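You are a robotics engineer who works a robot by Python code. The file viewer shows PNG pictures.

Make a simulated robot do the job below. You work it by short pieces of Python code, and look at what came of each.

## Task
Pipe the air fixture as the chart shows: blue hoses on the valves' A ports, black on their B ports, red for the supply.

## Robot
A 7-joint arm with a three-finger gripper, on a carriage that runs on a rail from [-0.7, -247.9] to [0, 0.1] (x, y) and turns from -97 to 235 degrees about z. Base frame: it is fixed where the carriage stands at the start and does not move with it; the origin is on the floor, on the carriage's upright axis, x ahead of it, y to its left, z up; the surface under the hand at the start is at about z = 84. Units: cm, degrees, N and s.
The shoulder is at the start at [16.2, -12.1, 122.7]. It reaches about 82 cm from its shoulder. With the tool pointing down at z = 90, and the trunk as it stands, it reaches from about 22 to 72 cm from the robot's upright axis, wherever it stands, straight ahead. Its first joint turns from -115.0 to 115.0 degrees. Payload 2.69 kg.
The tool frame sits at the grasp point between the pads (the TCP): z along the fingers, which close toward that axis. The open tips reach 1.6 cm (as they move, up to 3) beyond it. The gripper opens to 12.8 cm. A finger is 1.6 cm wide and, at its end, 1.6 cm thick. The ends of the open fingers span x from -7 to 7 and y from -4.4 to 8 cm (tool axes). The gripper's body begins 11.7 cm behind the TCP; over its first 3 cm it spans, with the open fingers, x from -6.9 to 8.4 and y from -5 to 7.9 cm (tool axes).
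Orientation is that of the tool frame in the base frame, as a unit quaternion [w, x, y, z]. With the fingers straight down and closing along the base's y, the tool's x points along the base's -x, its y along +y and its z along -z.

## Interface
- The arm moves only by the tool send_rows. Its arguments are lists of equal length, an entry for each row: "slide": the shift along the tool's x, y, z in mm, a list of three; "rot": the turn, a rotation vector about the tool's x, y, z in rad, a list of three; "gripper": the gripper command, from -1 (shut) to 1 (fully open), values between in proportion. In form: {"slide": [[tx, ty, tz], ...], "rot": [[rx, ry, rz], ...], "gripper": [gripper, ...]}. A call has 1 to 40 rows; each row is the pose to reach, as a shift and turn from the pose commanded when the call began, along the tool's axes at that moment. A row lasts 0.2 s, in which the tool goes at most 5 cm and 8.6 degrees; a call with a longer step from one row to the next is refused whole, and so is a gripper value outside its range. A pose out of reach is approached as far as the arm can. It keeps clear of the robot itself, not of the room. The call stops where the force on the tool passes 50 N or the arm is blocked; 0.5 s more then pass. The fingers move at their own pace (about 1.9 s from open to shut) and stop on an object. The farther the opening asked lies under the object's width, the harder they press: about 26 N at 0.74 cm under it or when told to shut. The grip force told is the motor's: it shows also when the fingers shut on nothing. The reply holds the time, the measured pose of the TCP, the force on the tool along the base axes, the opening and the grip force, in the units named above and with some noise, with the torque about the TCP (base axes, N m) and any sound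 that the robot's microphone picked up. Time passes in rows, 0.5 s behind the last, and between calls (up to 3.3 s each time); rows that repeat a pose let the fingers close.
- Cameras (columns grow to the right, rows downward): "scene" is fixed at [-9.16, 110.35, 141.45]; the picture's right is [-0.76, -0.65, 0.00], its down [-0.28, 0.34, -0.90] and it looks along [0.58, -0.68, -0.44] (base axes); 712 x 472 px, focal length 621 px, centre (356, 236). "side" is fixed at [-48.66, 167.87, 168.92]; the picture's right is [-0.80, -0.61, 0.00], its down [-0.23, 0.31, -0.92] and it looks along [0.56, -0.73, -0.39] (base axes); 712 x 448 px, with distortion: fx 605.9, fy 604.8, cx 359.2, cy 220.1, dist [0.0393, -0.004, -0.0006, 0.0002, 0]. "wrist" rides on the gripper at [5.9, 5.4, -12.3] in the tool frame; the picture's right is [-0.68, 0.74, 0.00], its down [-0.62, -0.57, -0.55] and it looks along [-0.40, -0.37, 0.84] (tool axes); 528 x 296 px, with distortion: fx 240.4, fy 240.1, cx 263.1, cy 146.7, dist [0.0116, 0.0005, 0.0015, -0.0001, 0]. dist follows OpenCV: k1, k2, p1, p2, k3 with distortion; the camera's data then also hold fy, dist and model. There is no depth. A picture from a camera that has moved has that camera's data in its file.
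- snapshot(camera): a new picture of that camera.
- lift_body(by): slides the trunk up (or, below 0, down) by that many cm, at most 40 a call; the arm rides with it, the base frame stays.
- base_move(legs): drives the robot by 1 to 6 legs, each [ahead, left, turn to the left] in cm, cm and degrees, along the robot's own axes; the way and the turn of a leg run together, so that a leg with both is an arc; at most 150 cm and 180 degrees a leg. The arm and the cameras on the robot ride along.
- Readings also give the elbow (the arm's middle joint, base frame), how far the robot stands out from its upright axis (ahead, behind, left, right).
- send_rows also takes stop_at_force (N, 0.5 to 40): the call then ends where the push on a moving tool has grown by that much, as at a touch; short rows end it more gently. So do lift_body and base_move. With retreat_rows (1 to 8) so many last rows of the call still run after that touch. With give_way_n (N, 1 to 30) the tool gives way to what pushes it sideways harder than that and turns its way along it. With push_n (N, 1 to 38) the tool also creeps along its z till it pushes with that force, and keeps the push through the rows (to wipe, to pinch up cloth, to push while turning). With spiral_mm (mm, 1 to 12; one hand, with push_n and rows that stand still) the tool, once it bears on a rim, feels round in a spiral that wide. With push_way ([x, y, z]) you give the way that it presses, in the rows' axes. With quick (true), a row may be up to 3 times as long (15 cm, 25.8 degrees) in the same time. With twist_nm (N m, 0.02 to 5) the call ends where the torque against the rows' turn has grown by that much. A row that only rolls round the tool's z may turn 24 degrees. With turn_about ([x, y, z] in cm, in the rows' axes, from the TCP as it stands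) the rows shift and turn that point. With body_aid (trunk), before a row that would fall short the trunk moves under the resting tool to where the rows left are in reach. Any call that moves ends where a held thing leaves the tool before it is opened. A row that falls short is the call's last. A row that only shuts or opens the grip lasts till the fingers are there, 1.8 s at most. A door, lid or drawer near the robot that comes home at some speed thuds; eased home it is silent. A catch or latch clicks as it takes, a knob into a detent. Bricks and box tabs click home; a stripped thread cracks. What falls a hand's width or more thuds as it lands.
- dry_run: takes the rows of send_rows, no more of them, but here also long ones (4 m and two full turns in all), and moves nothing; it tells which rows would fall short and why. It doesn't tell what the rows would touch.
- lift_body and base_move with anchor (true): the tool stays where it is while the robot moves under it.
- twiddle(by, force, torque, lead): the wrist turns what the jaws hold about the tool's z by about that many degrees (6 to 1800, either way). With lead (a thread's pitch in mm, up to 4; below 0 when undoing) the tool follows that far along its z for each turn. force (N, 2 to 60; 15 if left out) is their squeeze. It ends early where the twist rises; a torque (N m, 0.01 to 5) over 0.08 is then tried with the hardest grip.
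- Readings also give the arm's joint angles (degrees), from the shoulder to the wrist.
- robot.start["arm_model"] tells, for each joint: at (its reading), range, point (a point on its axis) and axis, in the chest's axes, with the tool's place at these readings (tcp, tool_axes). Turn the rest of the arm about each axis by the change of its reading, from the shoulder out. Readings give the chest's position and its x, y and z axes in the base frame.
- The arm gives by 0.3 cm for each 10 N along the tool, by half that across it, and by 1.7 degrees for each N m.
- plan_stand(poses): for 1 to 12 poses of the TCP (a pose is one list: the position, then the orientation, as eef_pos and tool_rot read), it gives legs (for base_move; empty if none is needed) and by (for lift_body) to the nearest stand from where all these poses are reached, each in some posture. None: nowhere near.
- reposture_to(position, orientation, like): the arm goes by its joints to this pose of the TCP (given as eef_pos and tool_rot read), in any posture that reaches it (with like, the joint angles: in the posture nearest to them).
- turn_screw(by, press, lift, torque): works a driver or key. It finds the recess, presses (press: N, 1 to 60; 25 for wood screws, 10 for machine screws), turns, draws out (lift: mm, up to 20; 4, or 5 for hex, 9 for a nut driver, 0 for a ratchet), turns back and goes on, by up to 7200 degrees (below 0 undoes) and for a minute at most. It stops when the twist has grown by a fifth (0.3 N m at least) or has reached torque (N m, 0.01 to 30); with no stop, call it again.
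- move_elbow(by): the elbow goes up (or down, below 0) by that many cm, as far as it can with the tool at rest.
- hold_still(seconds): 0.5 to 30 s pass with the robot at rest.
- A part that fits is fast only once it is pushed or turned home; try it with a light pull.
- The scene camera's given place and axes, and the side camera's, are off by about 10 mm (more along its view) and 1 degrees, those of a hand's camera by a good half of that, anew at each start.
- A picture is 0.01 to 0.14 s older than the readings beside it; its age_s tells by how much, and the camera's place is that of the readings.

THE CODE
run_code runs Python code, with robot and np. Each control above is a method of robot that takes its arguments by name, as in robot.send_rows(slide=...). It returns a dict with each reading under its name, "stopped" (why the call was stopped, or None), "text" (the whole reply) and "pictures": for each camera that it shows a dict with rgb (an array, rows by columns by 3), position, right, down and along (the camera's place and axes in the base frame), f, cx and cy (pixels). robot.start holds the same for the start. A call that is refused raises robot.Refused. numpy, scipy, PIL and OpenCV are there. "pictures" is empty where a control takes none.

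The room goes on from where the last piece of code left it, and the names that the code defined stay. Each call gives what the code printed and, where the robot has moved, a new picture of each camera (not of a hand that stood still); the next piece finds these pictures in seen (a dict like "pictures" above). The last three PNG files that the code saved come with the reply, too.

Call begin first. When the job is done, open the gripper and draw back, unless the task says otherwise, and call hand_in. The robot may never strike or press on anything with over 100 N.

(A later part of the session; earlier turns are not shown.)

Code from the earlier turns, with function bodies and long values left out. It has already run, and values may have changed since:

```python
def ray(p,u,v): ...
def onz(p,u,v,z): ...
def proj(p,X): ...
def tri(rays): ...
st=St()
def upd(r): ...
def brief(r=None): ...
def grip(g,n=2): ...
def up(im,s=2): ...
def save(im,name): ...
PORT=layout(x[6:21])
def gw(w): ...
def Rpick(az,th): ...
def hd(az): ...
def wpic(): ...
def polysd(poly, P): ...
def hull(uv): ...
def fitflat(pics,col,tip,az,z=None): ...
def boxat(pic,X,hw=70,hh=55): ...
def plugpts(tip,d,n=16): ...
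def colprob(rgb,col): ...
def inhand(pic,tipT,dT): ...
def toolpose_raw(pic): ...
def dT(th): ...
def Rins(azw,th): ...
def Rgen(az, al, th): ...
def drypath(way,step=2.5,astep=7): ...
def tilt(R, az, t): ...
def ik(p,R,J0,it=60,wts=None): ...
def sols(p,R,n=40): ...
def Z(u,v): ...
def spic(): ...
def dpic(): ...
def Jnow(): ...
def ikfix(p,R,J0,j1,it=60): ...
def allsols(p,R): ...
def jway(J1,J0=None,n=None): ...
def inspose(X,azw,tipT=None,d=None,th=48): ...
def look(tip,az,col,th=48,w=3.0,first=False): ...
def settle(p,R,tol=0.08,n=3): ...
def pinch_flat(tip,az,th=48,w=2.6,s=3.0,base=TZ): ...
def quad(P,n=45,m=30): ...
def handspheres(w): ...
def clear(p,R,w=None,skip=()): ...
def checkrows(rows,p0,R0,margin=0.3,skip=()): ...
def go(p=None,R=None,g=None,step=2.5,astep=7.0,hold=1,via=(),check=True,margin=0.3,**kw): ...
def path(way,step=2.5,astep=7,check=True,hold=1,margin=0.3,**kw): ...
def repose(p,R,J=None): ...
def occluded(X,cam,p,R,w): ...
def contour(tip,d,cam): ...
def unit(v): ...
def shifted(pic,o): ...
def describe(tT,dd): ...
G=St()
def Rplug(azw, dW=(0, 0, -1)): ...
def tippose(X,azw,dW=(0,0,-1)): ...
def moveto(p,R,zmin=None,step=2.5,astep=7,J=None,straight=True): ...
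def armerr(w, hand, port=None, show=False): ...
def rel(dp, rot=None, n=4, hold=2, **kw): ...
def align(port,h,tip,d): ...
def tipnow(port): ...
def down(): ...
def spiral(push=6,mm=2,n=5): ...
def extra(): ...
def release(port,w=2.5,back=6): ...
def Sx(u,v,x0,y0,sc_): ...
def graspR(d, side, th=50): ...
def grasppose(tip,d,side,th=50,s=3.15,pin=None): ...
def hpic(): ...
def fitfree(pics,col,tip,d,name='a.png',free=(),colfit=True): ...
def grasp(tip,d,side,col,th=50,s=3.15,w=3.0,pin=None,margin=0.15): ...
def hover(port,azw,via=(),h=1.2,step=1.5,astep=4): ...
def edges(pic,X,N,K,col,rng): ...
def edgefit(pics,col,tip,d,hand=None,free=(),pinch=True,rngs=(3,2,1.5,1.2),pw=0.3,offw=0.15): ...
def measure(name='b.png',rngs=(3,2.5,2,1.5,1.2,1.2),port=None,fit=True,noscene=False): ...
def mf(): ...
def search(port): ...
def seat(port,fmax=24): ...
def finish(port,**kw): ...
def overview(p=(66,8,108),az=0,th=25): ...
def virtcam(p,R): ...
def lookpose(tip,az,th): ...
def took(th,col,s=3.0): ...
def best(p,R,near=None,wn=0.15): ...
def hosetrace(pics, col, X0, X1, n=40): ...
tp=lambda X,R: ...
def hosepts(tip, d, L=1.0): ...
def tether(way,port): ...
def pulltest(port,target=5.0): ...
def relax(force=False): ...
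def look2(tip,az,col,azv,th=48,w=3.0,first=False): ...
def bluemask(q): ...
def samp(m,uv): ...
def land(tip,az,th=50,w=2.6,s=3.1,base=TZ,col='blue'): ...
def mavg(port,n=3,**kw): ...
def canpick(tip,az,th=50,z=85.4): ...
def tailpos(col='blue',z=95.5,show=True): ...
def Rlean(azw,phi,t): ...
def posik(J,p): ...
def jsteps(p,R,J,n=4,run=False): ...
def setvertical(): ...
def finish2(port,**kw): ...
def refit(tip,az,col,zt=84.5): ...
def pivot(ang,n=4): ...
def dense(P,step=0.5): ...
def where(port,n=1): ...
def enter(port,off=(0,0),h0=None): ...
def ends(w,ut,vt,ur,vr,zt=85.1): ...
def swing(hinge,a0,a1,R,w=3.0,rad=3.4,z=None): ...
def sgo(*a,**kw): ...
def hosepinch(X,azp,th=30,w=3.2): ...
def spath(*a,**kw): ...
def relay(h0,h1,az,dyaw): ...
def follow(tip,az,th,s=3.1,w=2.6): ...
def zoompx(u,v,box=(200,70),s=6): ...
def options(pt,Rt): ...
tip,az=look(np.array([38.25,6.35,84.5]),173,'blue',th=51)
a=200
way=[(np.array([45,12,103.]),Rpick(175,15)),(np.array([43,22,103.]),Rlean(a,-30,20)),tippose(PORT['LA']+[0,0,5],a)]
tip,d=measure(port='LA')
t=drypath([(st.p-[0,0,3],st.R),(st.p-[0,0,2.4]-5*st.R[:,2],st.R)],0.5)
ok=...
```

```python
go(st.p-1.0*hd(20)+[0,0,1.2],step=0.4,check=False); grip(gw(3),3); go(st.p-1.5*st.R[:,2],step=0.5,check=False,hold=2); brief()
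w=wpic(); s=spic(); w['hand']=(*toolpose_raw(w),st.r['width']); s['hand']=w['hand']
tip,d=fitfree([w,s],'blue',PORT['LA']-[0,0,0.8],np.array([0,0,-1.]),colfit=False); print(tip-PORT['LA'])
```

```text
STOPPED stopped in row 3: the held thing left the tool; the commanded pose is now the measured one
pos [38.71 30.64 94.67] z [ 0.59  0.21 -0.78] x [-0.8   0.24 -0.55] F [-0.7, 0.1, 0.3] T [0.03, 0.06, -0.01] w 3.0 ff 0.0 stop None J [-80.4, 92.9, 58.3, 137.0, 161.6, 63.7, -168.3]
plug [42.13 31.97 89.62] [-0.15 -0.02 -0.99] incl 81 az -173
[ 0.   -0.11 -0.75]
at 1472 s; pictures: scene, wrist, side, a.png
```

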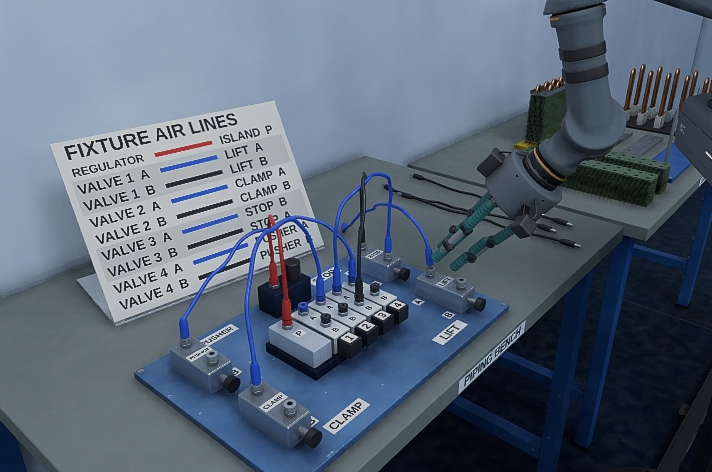

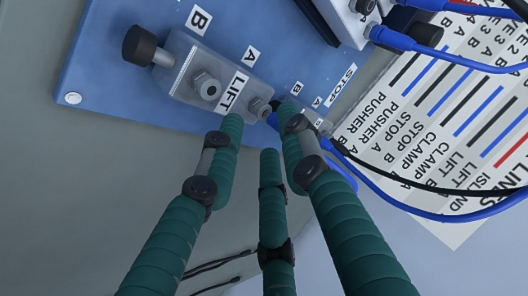

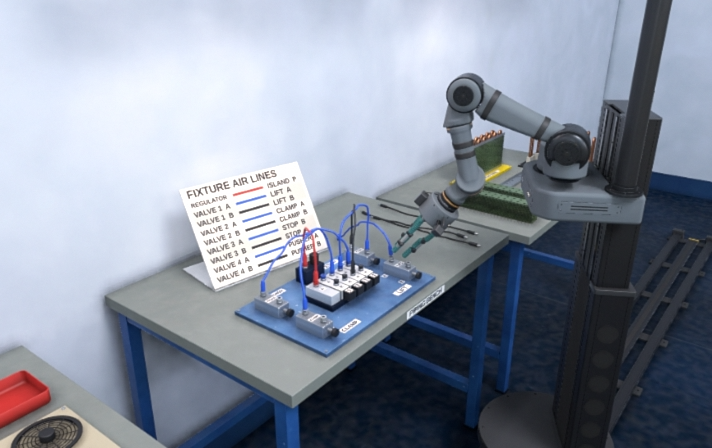

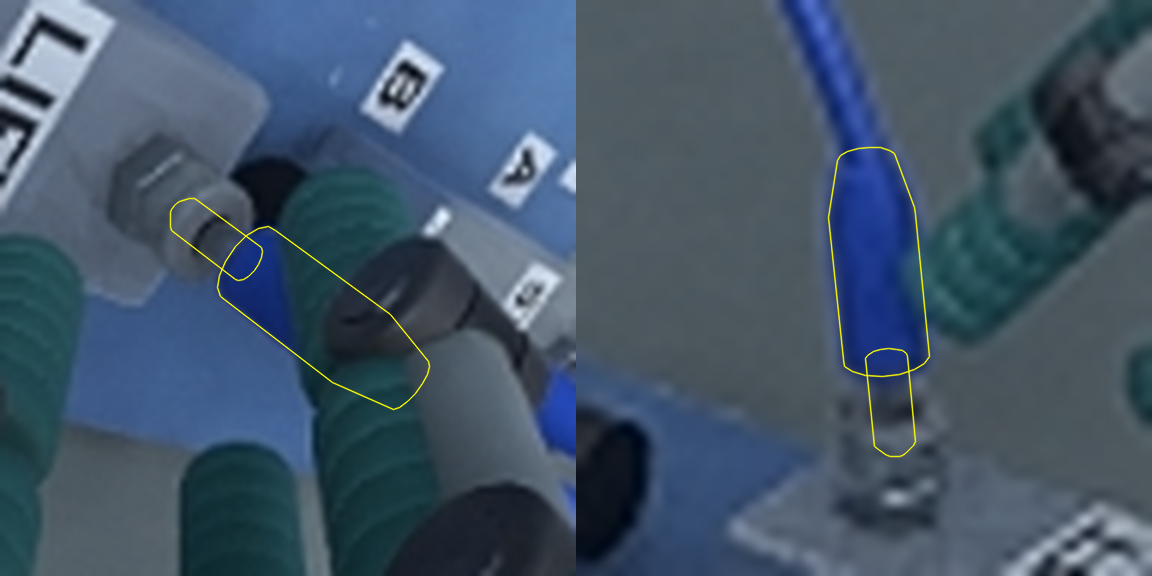

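```python
d=unit([-0.11,-0.02,-1]); tip=PORT['LA']+[-0.02,-0.03,-0.75]
pg,Rg=grasppose(tip,d,hd(200),48,3.05); print(clear(pg,Rg,3)[:3],drypath([(pg-3*Rg[:,2],Rg),(pg,Rg)],1))
ok=grasp(tip,d,hd(200),'blue',th=48,s=3.05,w=2.8); print(ok,mf()); G.s_=3.05
tip,d=measure(port='LA')
```

```text
[(0.85, 'LA'), (1.19, 'cylL'), (1.93, 'LB')] every row is in reach
pos [40.51 31.3  94.19] z [ 0.55  0.21 -0.81] x [-0.83  0.23 -0.5 ] F [1.9, -0.5, 0.5] T [0.06, -0.06, 0.02] w 1.64 ff 26.0 stop None J [-76.7, 90.4, 56.4, 132.5, 162.6, 52.1, -163.2]
True [ 0.78 -0.19  0.43]
th 48.9 yaw 2.5 tip(sym) [0.12 1.19 4.88]  s 3.06  cross z 2.57 x -0.02 | scene off [ 0.08 -0.27] | arm err [ 0.04 -0.01  0.03] ['LB'] | d [-0.08 -0.06 -1.  ] | tip [ 0.1  -0.05 -0.76]
at 1477 s; pictures: scene, wrist, side, a.png, b.png
```

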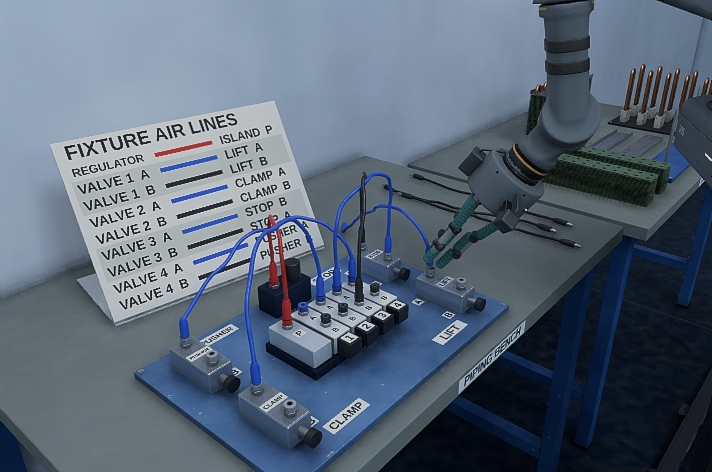

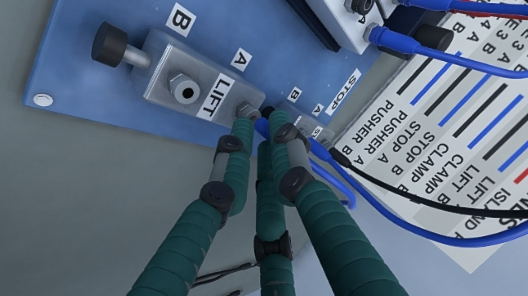

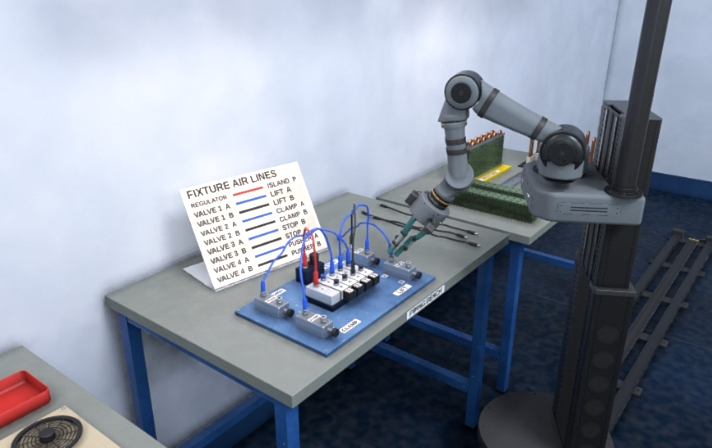

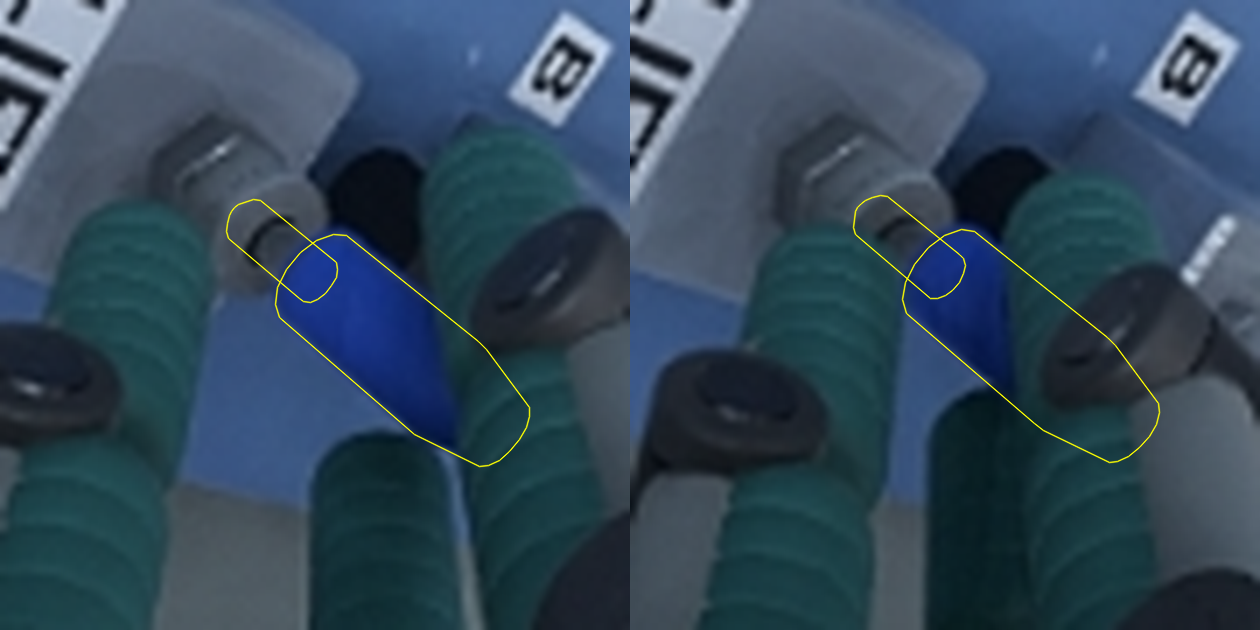

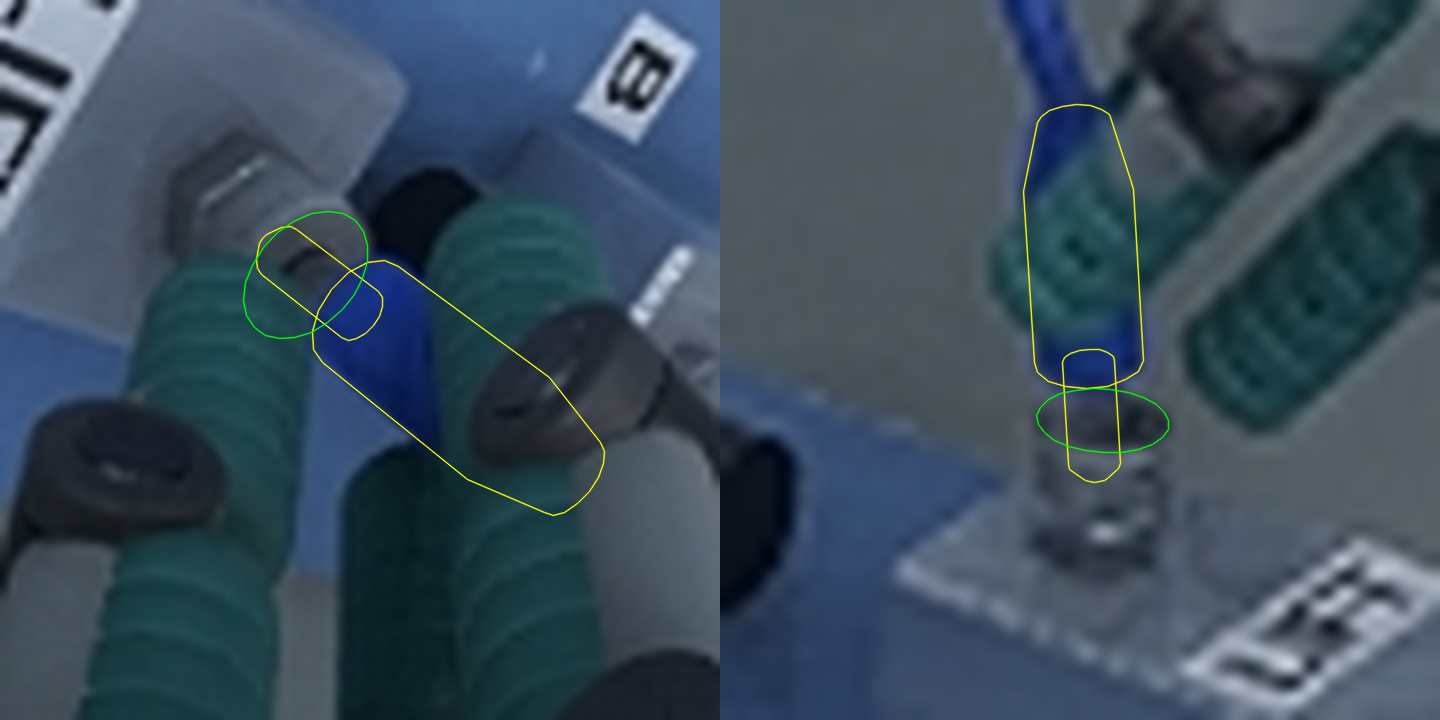

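```python
import inspect
brief()
rel([0,0,0],np.cross(d,[0,0,-1.])*0.9,n=5,hold=3); brief()
tip,d=measure(port='LA')
```

```text
pos [40.51 31.3  94.19] z [ 0.55  0.21 -0.81] x [-0.83  0.23 -0.5 ] F [1.9, -0.5, 0.5] T [0.06, -0.06, 0.02] w 1.64 ff 26.0 stop None J [-76.7, 90.4, 56.4, 132.5, 162.6, 52.1, -163.2]
pos [40.22 31.13 94.07] z [ 0.6   0.25 -0.76] x [-0.8   0.26 -0.54] F [1.0, -0.8, 0.7] T [0.01, -0.03, 0.01] w 1.64 ff 25.6 stop None J [-81.1, 96.2, 60.0, 132.8, 157.1, 62.3, -165.5]
th 49.3 yaw 3.2 tip(sym) [0.14 1.18 4.87]  s 3.07  cross z 2.55 x -0.03 | scene off [ 0.4  -0.56] | arm err [ 0.03  0.1  -0.  ] ['LB'] | d [ 0.   -0.02 -1.  ] | tip [ 0.22 -0.06 -0.87]
at 1479 s; pictures: scene, wrist, side, b.png
```

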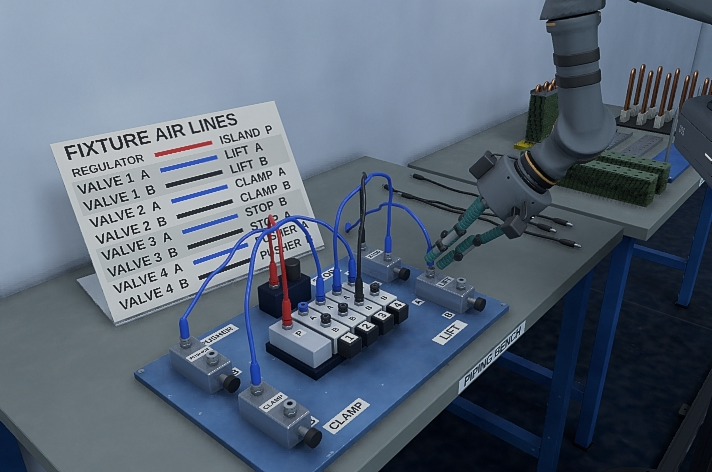

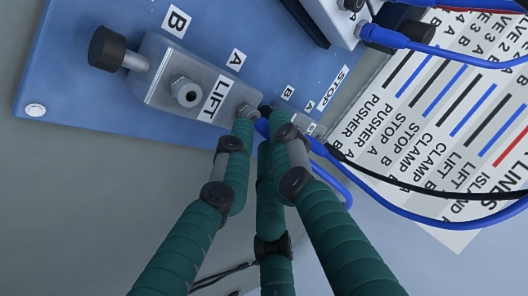

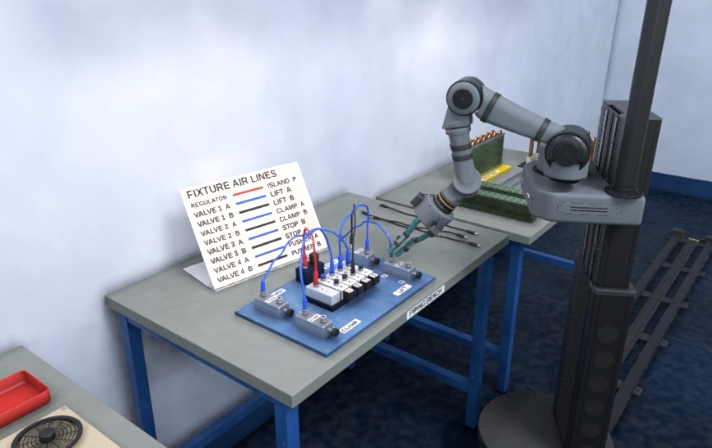

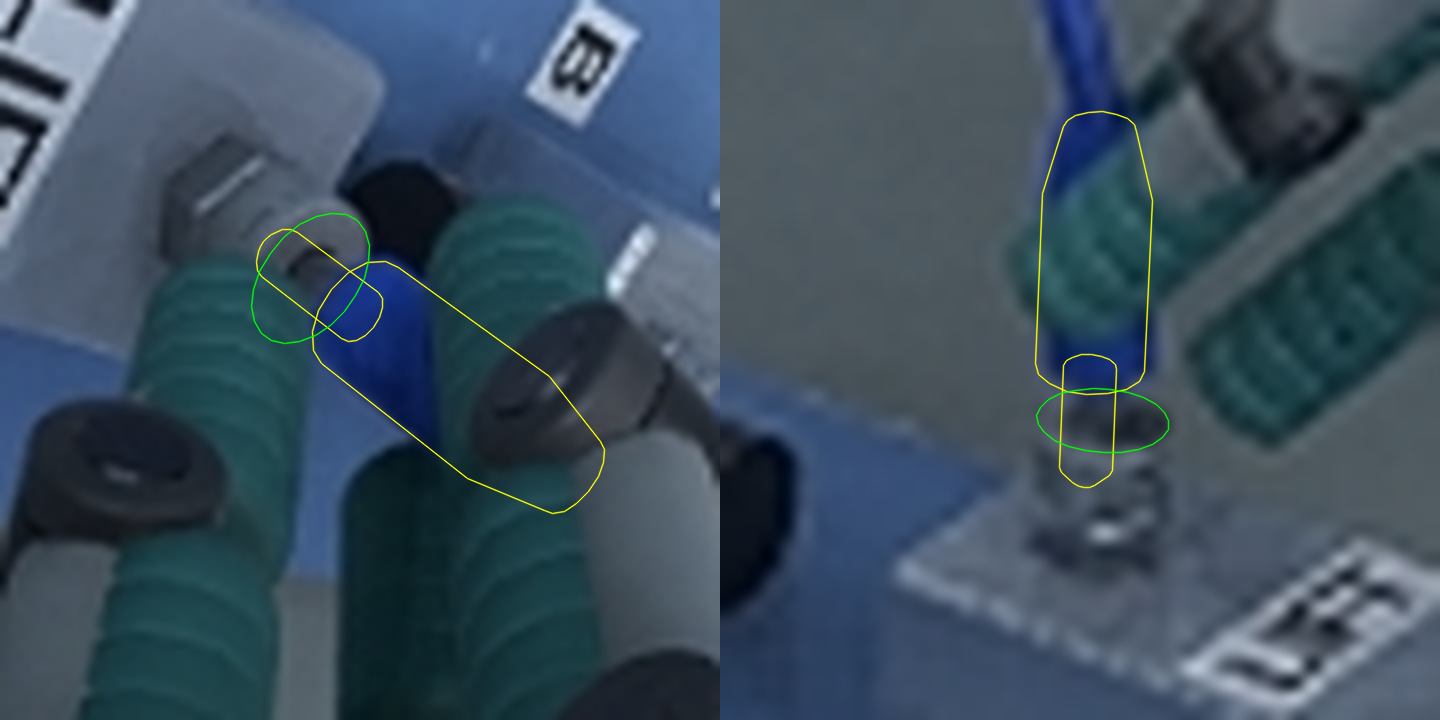

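```python
finish2('LA',w=2.5,back=5)
```

```text
[ 0.17 -0.04 -0.78] [-0.24 -0.43  4.65] 1.64 []
  [ 0.21 -0.03 -0.82] [-0.44 -0.17  8.58] 1.64 []
  [ 0.31 -0.04 -1.  ] [ 0.41  0.68 11.31] 1.64 []
  [ 0.35  0.03 -1.09] [-0.33 -0.11 14.36] 1.64 []
  [ 0.38  0.06 -1.16] [-0.66  0.67 16.02] 1.6 []
  [ 0.34  0.02 -1.27] [-0.37  0.94 18.99] 1.6 []
  [ 0.35  0.02 -1.67] [-1.19  0.22 17.44] 1.6 ['heard: snap']
th 49.3 yaw 3.2 tip(sym) [0.14 1.18 4.87]  s 3.07  cross z 2.55 x -0.03 | scene off [0. 0.] | arm err [0.06 0.08 0.02] ['LB'] | d [ 0.02 -0.   -1.  ] | tip [ 0.35  0.02 -1.68]
unloaded [ 0.18  0.   -1.69] [ 1.74 -0.45  0.18]
pull [ 0.13 -0.01 -1.5 ] [-0.65 -0.73 -7.16] []
holds True
open 2.44 [0.13, 0.33, 0.2] []
pos [37.   29.91 96.98] z [ 0.6   0.25 -0.76] x [-0.8   0.26 -0.54] F [1.5, -0.3, 0.4] T [0.01, 0.01, -0.04] w 2.44 ff 0.0 stop None J [-87.3, 102.9, 49.7, 141.3, 157.1, 60.3, -164.6]
at 1497 s; pictures: scene, wrist, side, b.png
```

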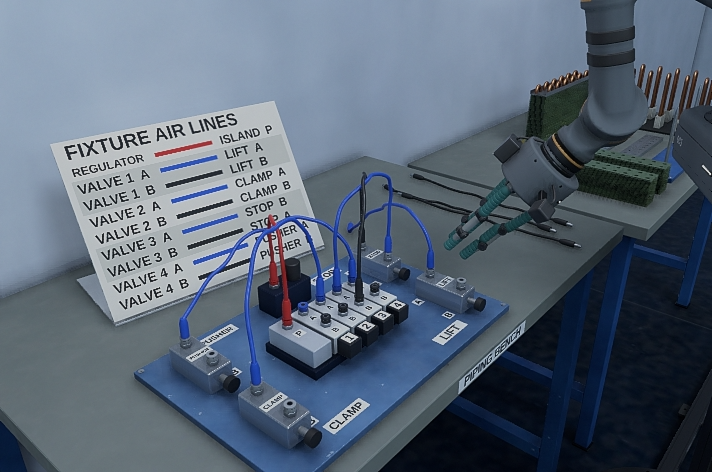

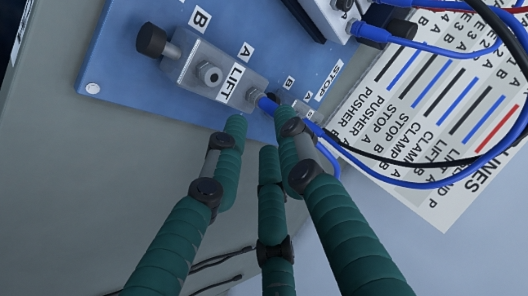

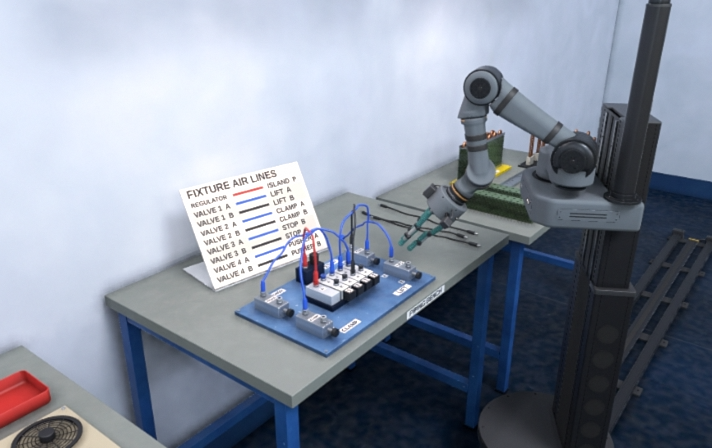

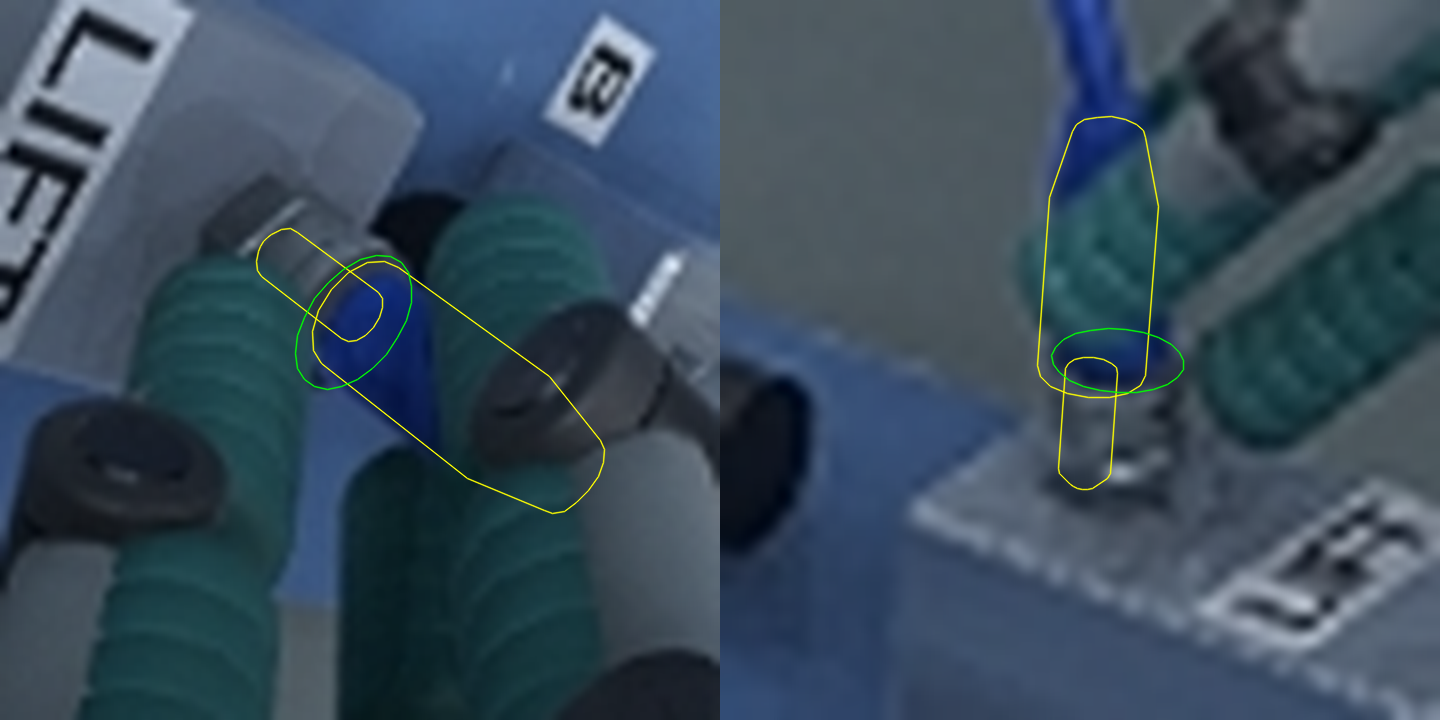

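```python
s=spic(); dd=dpic()
save(np.hstack([up(s['rgb'][180:260,320:420],8)]),'a.png')
```

```text
at 1497 s; pictures: a.png
```

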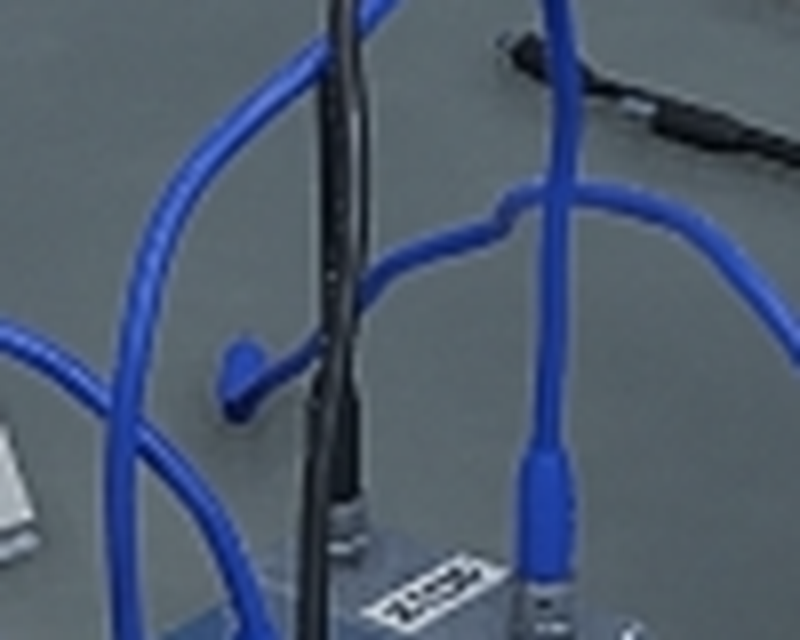

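```python
h=onz(s,349.3,231.3,84.35); b=onz(s,350.0,223.5,84.9); print(h,b,np.degrees(np.arctan2(*(b-h)[1::-1])))
print(st.r['text'][-900:])
```

```text
[69.6  21.12 84.35] [71.21 19.03 84.9 ] -52.20952850191648
time_s: 1497.1
eef_pos: [37.0, 29.91, 96.98]
tool_rot: [0.306, 0.087, 0.934, 0.165]
wrist_force: [1.5, -0.3, 0.4]
torque: [0.01, 0.01, -0.04]
width: 2.44
finger_force: 0.0
joint angles: [-87.3, 102.9, 49.7, 141.3, 157.1, 60.3, -164.6]
elbow: [21.44, 23.04, 141.79]
joints allow a turn about the tool's z of: [340.0, -10.0]
trunk travel left (down, up): [-89.2, 9.8]
robot x, y, heading: [-0.28, -0.15, 30.7]
stands out: [51.0, 147.5, 24.5, 237.4]
chest position: [-0.04, -0.18, 125.91]
chest axes: [[0.8617, 0.5075, 0.0001], [-0.5075, 0.8617, -0.0001], [-0.0002, 0.0, 1.0]]
stops so far: 2, the hardest at 63 N
at 1497 s; pictures: none, as the robot has not moved
```

```python
sgo(st.p+[-2,-6,12],step=2); brief()
tip0=np.r_[h[:2],84.5]+4.45*hd(-52)
for a in (-70,-52,-35,-20,0):
    for th in (34,44): print(a,th,canpick(tip0[:2],a,th))
pl,Rl=lookpose(tip0,-20,40); print(pl)
o=options(pl+[0,0,14],Rl)
```

```text
pos [ 35.13  23.9  108.92] z [ 0.6   0.26 -0.76] x [-0.8   0.26 -0.54] F [0.7, 1.2, -1.2] T [0.0, -0.01, -0.02] w 2.44 ff 0.1 stop None J [-95.5, 123.0, 19.6, 145.3, 142.4, 31.1, -142.8]
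-70 34 (0, None, [(0.88, 'chart'), (7.59, 'SA')])
-70 44 (0, None, [(0.12, 'chart'), (5.61, 'SA')])
-52 34 (10, array([-15.,  22.,  84.,  51., 147., -55., 154.]), [(2.79, 'chart'), (5.62, 'SA')])
-52 44 (5, array([-15.,  17.,  88.,  49., -76.,  61., -43.]), [(2.31, 'chart'), (2.99, 'SA')])
-35 34 (13, array([-30.,  45.,  78.,  67., -75.,  33., -49.]), [(3.19, 'SA'), (4.91, 'chart')])
-35 44 (14, array([-45.,  59.,  85.,  59., -92.,  39., -38.]), [(0.43, 'SA'), (3.27, 'cylS')])
-20 34 (14, array([-45.,  68.,  78.,  67., -78.,  18., -58.]), [(4.43, 'SA'), (6.41, 'chart')])
-20 44 (18, array([ -60.,   81.,   85.,   60., -108.,   23.,  -31.]), [(2.86, 'SA'), (4.16, 'SB')])
0 34 (12, array([ -45.,   76.,   75.,   74.,   -7.,   -4., -142.]), [(8.37, 'chart'), (9.12, 'SA')])
0 44 (15, array([-75., 106.,  90.,  46., -98.,  -1., -52.]), [(8.43, 'chart'), (8.88, 'SA')])
[70.32 21.54 91.25]
[-60.  80.  64.  56. -49.  35. -98.] range [ 37.  22. 101.] [ 70.  35. 109.]
[-60.  80.  64.  56. 149. -35. 100.] range [ 37.  22. 105.] [ 70.  24. 109.]
[-45.  63.  55.  76. -65.  28. -76.] range [ 36.  22. 101.] [ 70.  34. 109.]
[-45.  63.  55.  76. 129. -28. 118.] range [ 36.  22. 105.] [ 70.  26. 109.]
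[-30.  45.  49.  90. -80.  26. -56.] range [ 36.  21. 100.] [ 70.  34. 109.]
[-30.  45.  49.  90. 113. -26. 138.] range [ 36.  22. 104.] [ 70.  27. 109.]
[-15.  26.  46.  98. -89.  28. -43.] range [ 35.  21. 100.] [ 70.  35. 109.]
[-15.  26.  46.  98. 105. -28. 151.] range [ 36.  22. 103.] [ 70.  28. 109.]
[  0.   5.  44. 102. -91.  32. -38.] range [ 35.  21. 100.] [ 70.  37. 109.]
[  0.   5.  44. 102. 106. -32. 158.] range [ 36.  22. 103.] [ 70.  29. 109.]
[ 15. -16.  45. 100. -87.  36. -40.] range [ 36.  21. 100.] [ 70.  39. 109.]
[ 15. -16.  45. 100. 112. -36. 159.] range [ 36.  22. 103.] [ 70.  30. 108.]
[ 30. -37.  47.  94. -80.  41. -46.] range [ 36.  21. 100.] [ 70.  41. 109.]
[ 30. -37.  47.  94. 121. -41. 155.] range [ 36.  22. 103.] [ 70.  31. 108.]
[ 45. -55.  52.  83. -73.  47. -55.] range [ 37.  21. 100.] [ 70.  43. 109.]
[ 45. -55.  52.  83. 132. -47. 150.] range [ 36.  22. 103.] [ 70.  32. 108.]
[ 60. -73.  59.  67. -66.  55. -67.] range [ 37.  22. 100.] [ 70.  45. 110.]
[ 60. -73.  59.  67. 143. -55. 142.] range [ 37.  22. 103.] [ 72.  32. 109.]
[ 75. -88.  72.  38. -62.  68. -85.] range [ 38.  22. 100.] [ 70.  48. 111.]
[ 75. -88.  72.  38. 156. -68. 132.] range [ 37.  22. 104.] [ 76.  32. 109.]
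at 1499 s; pictures: scene, wrist, side
```

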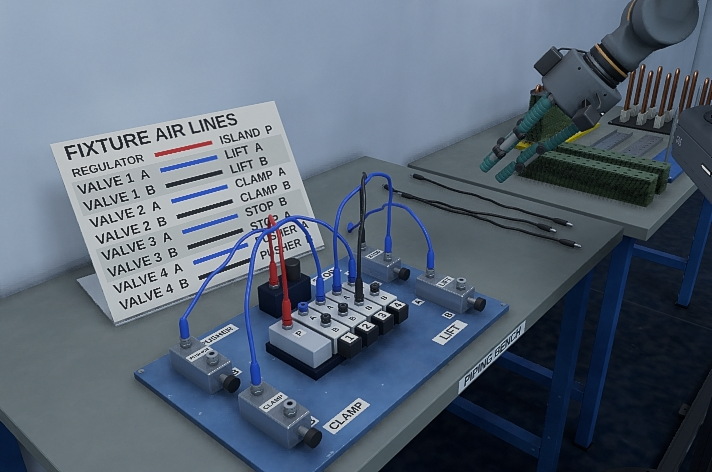

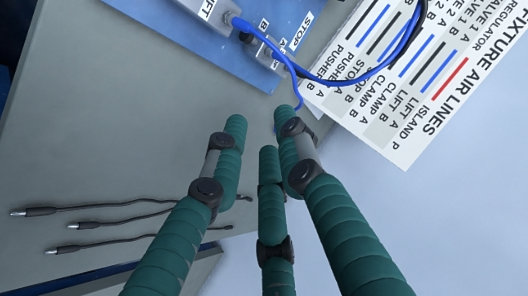

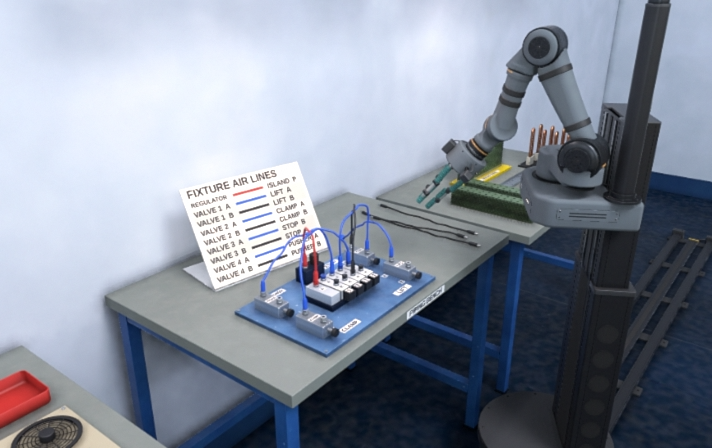

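```python
sgo([44,8,113],step=2.5); brief()
pt=np.array([58,8,110.]); Rt=Rpick(15,30)
o=options(pt,Rt)
```

```text
pos [ 44.11   7.95 112.94] z [ 0.6   0.25 -0.76] x [-0.8   0.26 -0.54] F [1.0, -0.9, -0.8] T [0.03, 0.0, 0.01] w 2.44 ff 0.1 stop None J [-55.3, 126.2, 17.6, 130.1, 63.5, 43.2, -105.3]
[-75. 123.  48.  72.  15.  44. 149.] range [ 45.   8. 110.] [ 58.   8. 113.]
[ -75.  123.   48.   72. -143.  -44.   -9.] range [ 41. -10. 108.] [ 64.   8. 118.]
[-60. 110.  40.  87.  23.  37. 141.] range [ 44.   8. 110.] [ 58.   8. 113.]
[ -60.  110.   40.   87. -138.  -37.  -20.] range [ 40.  -9. 108.] [ 62.   8. 116.]
[-45.  97.  33. 101.  33.  31. 132.] range [ 44.   8. 110.] [ 58.   8. 113.]
[ -45.   97.   33.  101. -131.  -31.  -32.] range [ 40.  -8. 108.] [ 61.   8. 114.]
[-30.  82.  27. 113.  43.  26. 123.] range [ 45.   8. 110.] [ 58.   8. 113.]
[ -30.   82.   27.  113. -123.  -26.  -43.] range [ 39.  -6. 107.] [ 60.   8. 113.]
[-15.  64.  21. 124.  55.  22. 115.] range [ 45.   8. 110.] [ 58.   9. 113.]
[ -15.   64.   21.  124. -114.  -22.  -54.] range [ 40.  -5. 107.] [ 59.   8. 112.]
[   0.   45.   17.  132. -102.  -17.  -64.] range [ 40.  -3. 107.] [ 59.   8. 111.]
[  0.  45.  17. 132.  69.  17. 107.] range [ 45.   8. 110.] [ 58.  10. 113.]
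[ 15.  22.  13. 138. -90. -12. -73.] range [ 41.  -0. 107.] [ 58.   9. 111.]
[ 15.  22.  13. 138.  84.  12. 101.] range [ 45.   8. 110.] [ 58.  11. 113.]
[ 30.  -3.  12. 140. -75.  -7. -82.] range [ 43.   2. 107.] [ 58.  10. 111.]
[ 30.  -3.  12. 140. 102.   7.  94.] range [ 45.   8. 110.] [ 59.  11. 113.]
[ 45. -27.  14. 137. -56.  -2. -95.] range [ 44.   4. 107.] [ 59.  10. 112.]
[ 45. -27.  14. 137. 128.   2.  79.] range [ 46.   8. 110.] [ 62.  11. 113.]
[ 60. -49.  17. 131. -53.   3. -95.] range [ 45.   4. 107.] [ 59.  11. 112.]
[ 60. -49.  17. 131. 130.  -3.  86.] range [ 46.   8. 110.] [ 64.  11. 113.]
[  75.  -68.   22.  122.  -38.    9. -109.] range [ 45.   4. 107.] [ 60.  11. 112.]
[ 75. -68.  23. 122. 147.  -9.  75.] range [ 47.   7. 110.] [ 68.   9. 113.]
at 1501 s; pictures: scene, wrist, side
```

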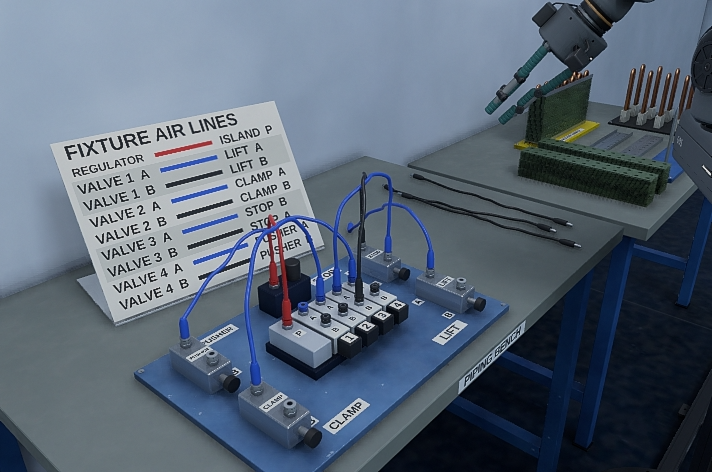

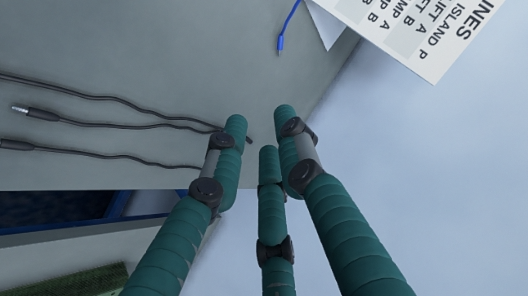

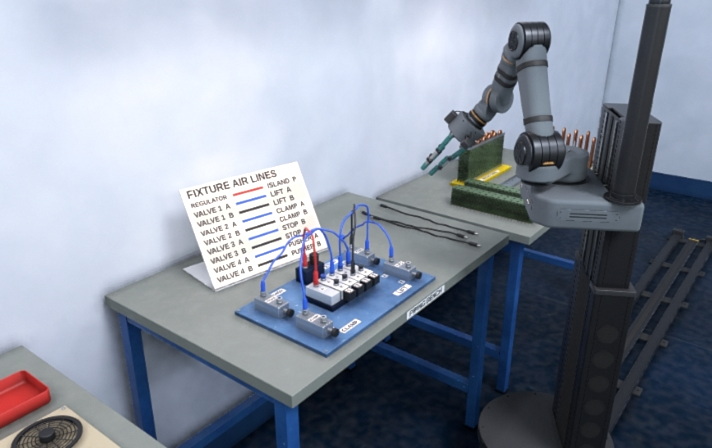

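```python
w=wpic(); s=spic()
save(up(w['rgb'][0:70,250:320],12),'a.png')
pt=np.array([63,12,106.]); Rt=Rpick(15,30)
o=options(pt,Rt)
```

```text
[-75. 117.  61.  54.   8.  46. 159.] range [ 45.   8. 106.] [ 63.  12. 113.]
[ -75.  117.   61.   54. -148.  -46.    3.] range [ 42.  -9. 106.] [ 69.  13. 117.]
[-60. 103.  51.  74.  19.  35. 152.] range [ 45.   8. 106.] [ 63.  12. 113.]
[ -60.  103.   51.   74. -143.  -35.  -10.] range [ 41.  -8. 106.] [ 66.  12. 114.]
[-45.  89.  44.  91.  31.  27. 143.] range [ 45.   8. 106.] [ 63.  12. 113.]
[ -45.   89.   44.   91. -136.  -27.  -24.] range [ 41.  -6. 106.] [ 65.  12. 111.]
[-30.  73.  38. 104.  46.  20. 130.] range [ 45.   8. 106.] [ 63.  12. 113.]
[ -30.   73.   38.  104. -124.  -20.  -39.] range [ 40.  -4. 106.] [ 64.  12. 111.]
[ -15.   55.   33.  115. -106.  -15.  -58.] range [ 41.  -2. 106.] [ 63.  12. 111.]
[-15.  55.  33. 115.  67.  15. 114.] range [ 45.   8. 106.] [ 63.  12. 113.]
[  0.  35.  29. 123. -82. -11. -80.] range [ 42.   1. 105.] [ 63.  12. 111.]
[  0.  35.  29. 123.  93.  11.  94.] range [ 45.   8. 106.] [ 63.  12. 113.]
[  15.   13.   27.  128.  -53.   -9. -104.] range [ 43.   4. 105.] [ 63.  12. 111.]
[ 15.  13.  27. 128. 122.   9.  72.] range [ 46.   8. 106.] [ 63.  12. 113.]
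[ 30. -10.  27. 128. 154.   6.  49.] range [ 47.   8. 106.] [ 65.  12. 113.]
[  30.  -10.   27.  128.  -23.   -6. -128.] range [ 44.   7. 105.] [ 63.  12. 111.]
[  45.  -32.   29.  124. -154.    4.    5.] range [ 41.  -1. 105.] [ 66.  12. 111.]
[ 60. -53.  32. 117. -70.   5. -75.] range [ 45.   4. 105.] [ 64.  12. 112.]
[ 60. -53.  32. 117. 113.  -5. 107.] range [ 46.   8. 106.] [ 67.  12. 113.]
[  75.  -71.   37.  106.  -39.   11. -107.] range [ 45.   6. 105.] [ 65.  12. 112.]
[ 75. -71.  37. 106. 146. -11.  79.] range [ 47.   8. 106.] [ 72.  12. 113.]
at 1501 s; pictures: a.png
```

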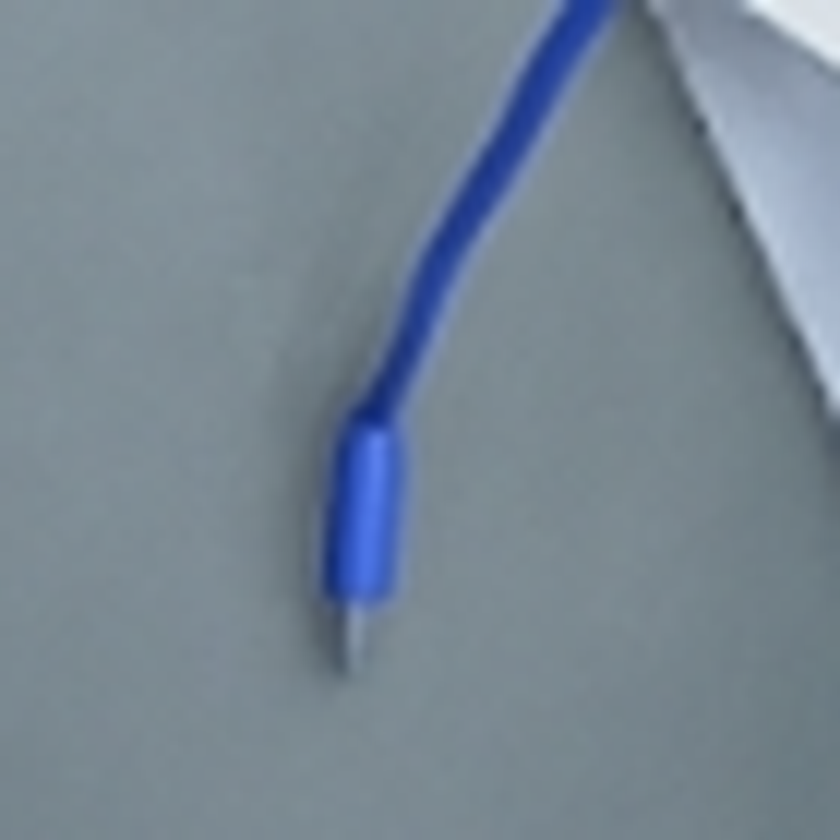

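```python
t0,r0,a0=ends(w,278.3,55.8,281.0,33.3,zt=84.7)
w0=w
repose(pt,Rt,np.array([-15,55,33,115,-106,-15,-58.])); brief()
```

```text
tip [72.08 17.96 84.7 ] hinge [69.81 21.74 84.35] az -59.0 len 4.43
pos [ 63.09  11.97 105.93] z [ 0.48  0.13 -0.87] x [ 0.86 -0.28  0.43] F [0.8, 0.1, -1.2] T [0.03, -0.01, 0.02] w 2.44 ff 0.1 stop None J [-11.9, 51.3, 31.8, 117.0, -103.0, -14.2, -60.8]
at 1505 s; pictures: scene, wrist, side
```

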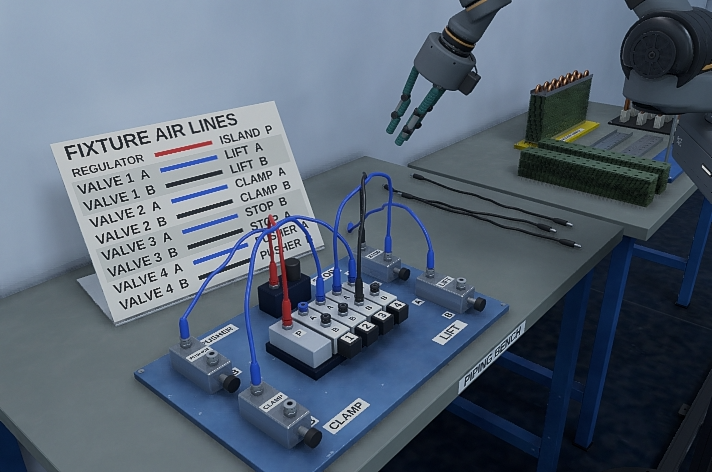

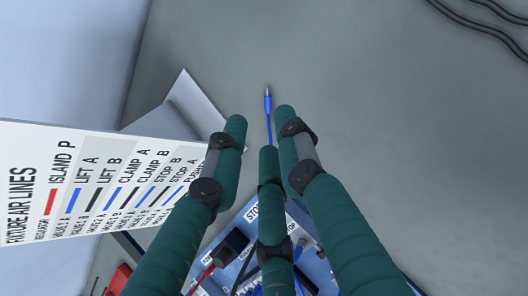

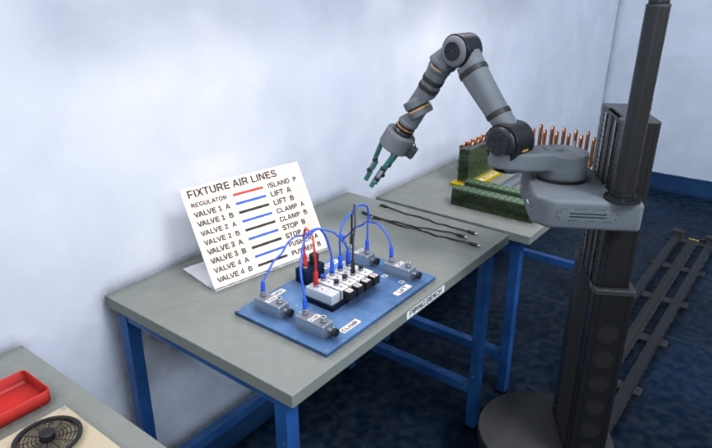

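```python
w=wpic(); s=spic()
save(np.hstack([up(w['rgb'][75:155,230:310],9),up(s['rgb'][190:250,340:440],12)]),'a.png')
poly=np.array([(349.3,231.3),(353,228.5),(357,226),(362,222.5),(367,215.5),(372,212),(382,208)])
pp=np.vstack([np.linspace(poly[i],poly[i+1],10) for i in range(len(poly)-1)])
for uv in [(281,33.3),(283.5,27),(286.3,21),(290.5,14),(298.5,0)]:
    r1=ray(w0,*uv); c=[(tri([r1,ray(s,*q)]),q) for q in pp]; (X,e),q=min(c,key=lambda a:a[0][1][0]); print(uv,X,np.round(e,2),q,proj(w,X[None]))
```

```text
(281, 33.3) [63.49 20.13 90.47] [0.01 0.01] [375.33 210.67] [[283.66 146.26]]
(283.5, 27) [62.79 21.   90.96] [0. 0.] [375.33 210.67] [[282.43 155.11]]
(286.3, 21) [64.14 22.45 89.52] [0. 0.] [365.33 217.83] [[274.16 151.23]]
(290.5, 14) [63.01 23.31 90.67] [0.01 0.01] [367.  215.5] [[273.17 163.36]]
(298.5, 0) [61.63 25.12 91.84] [0.16 0.16] [367.  215.5] [[269.84 180.94]]
at 1505 s; pictures: a.png
```

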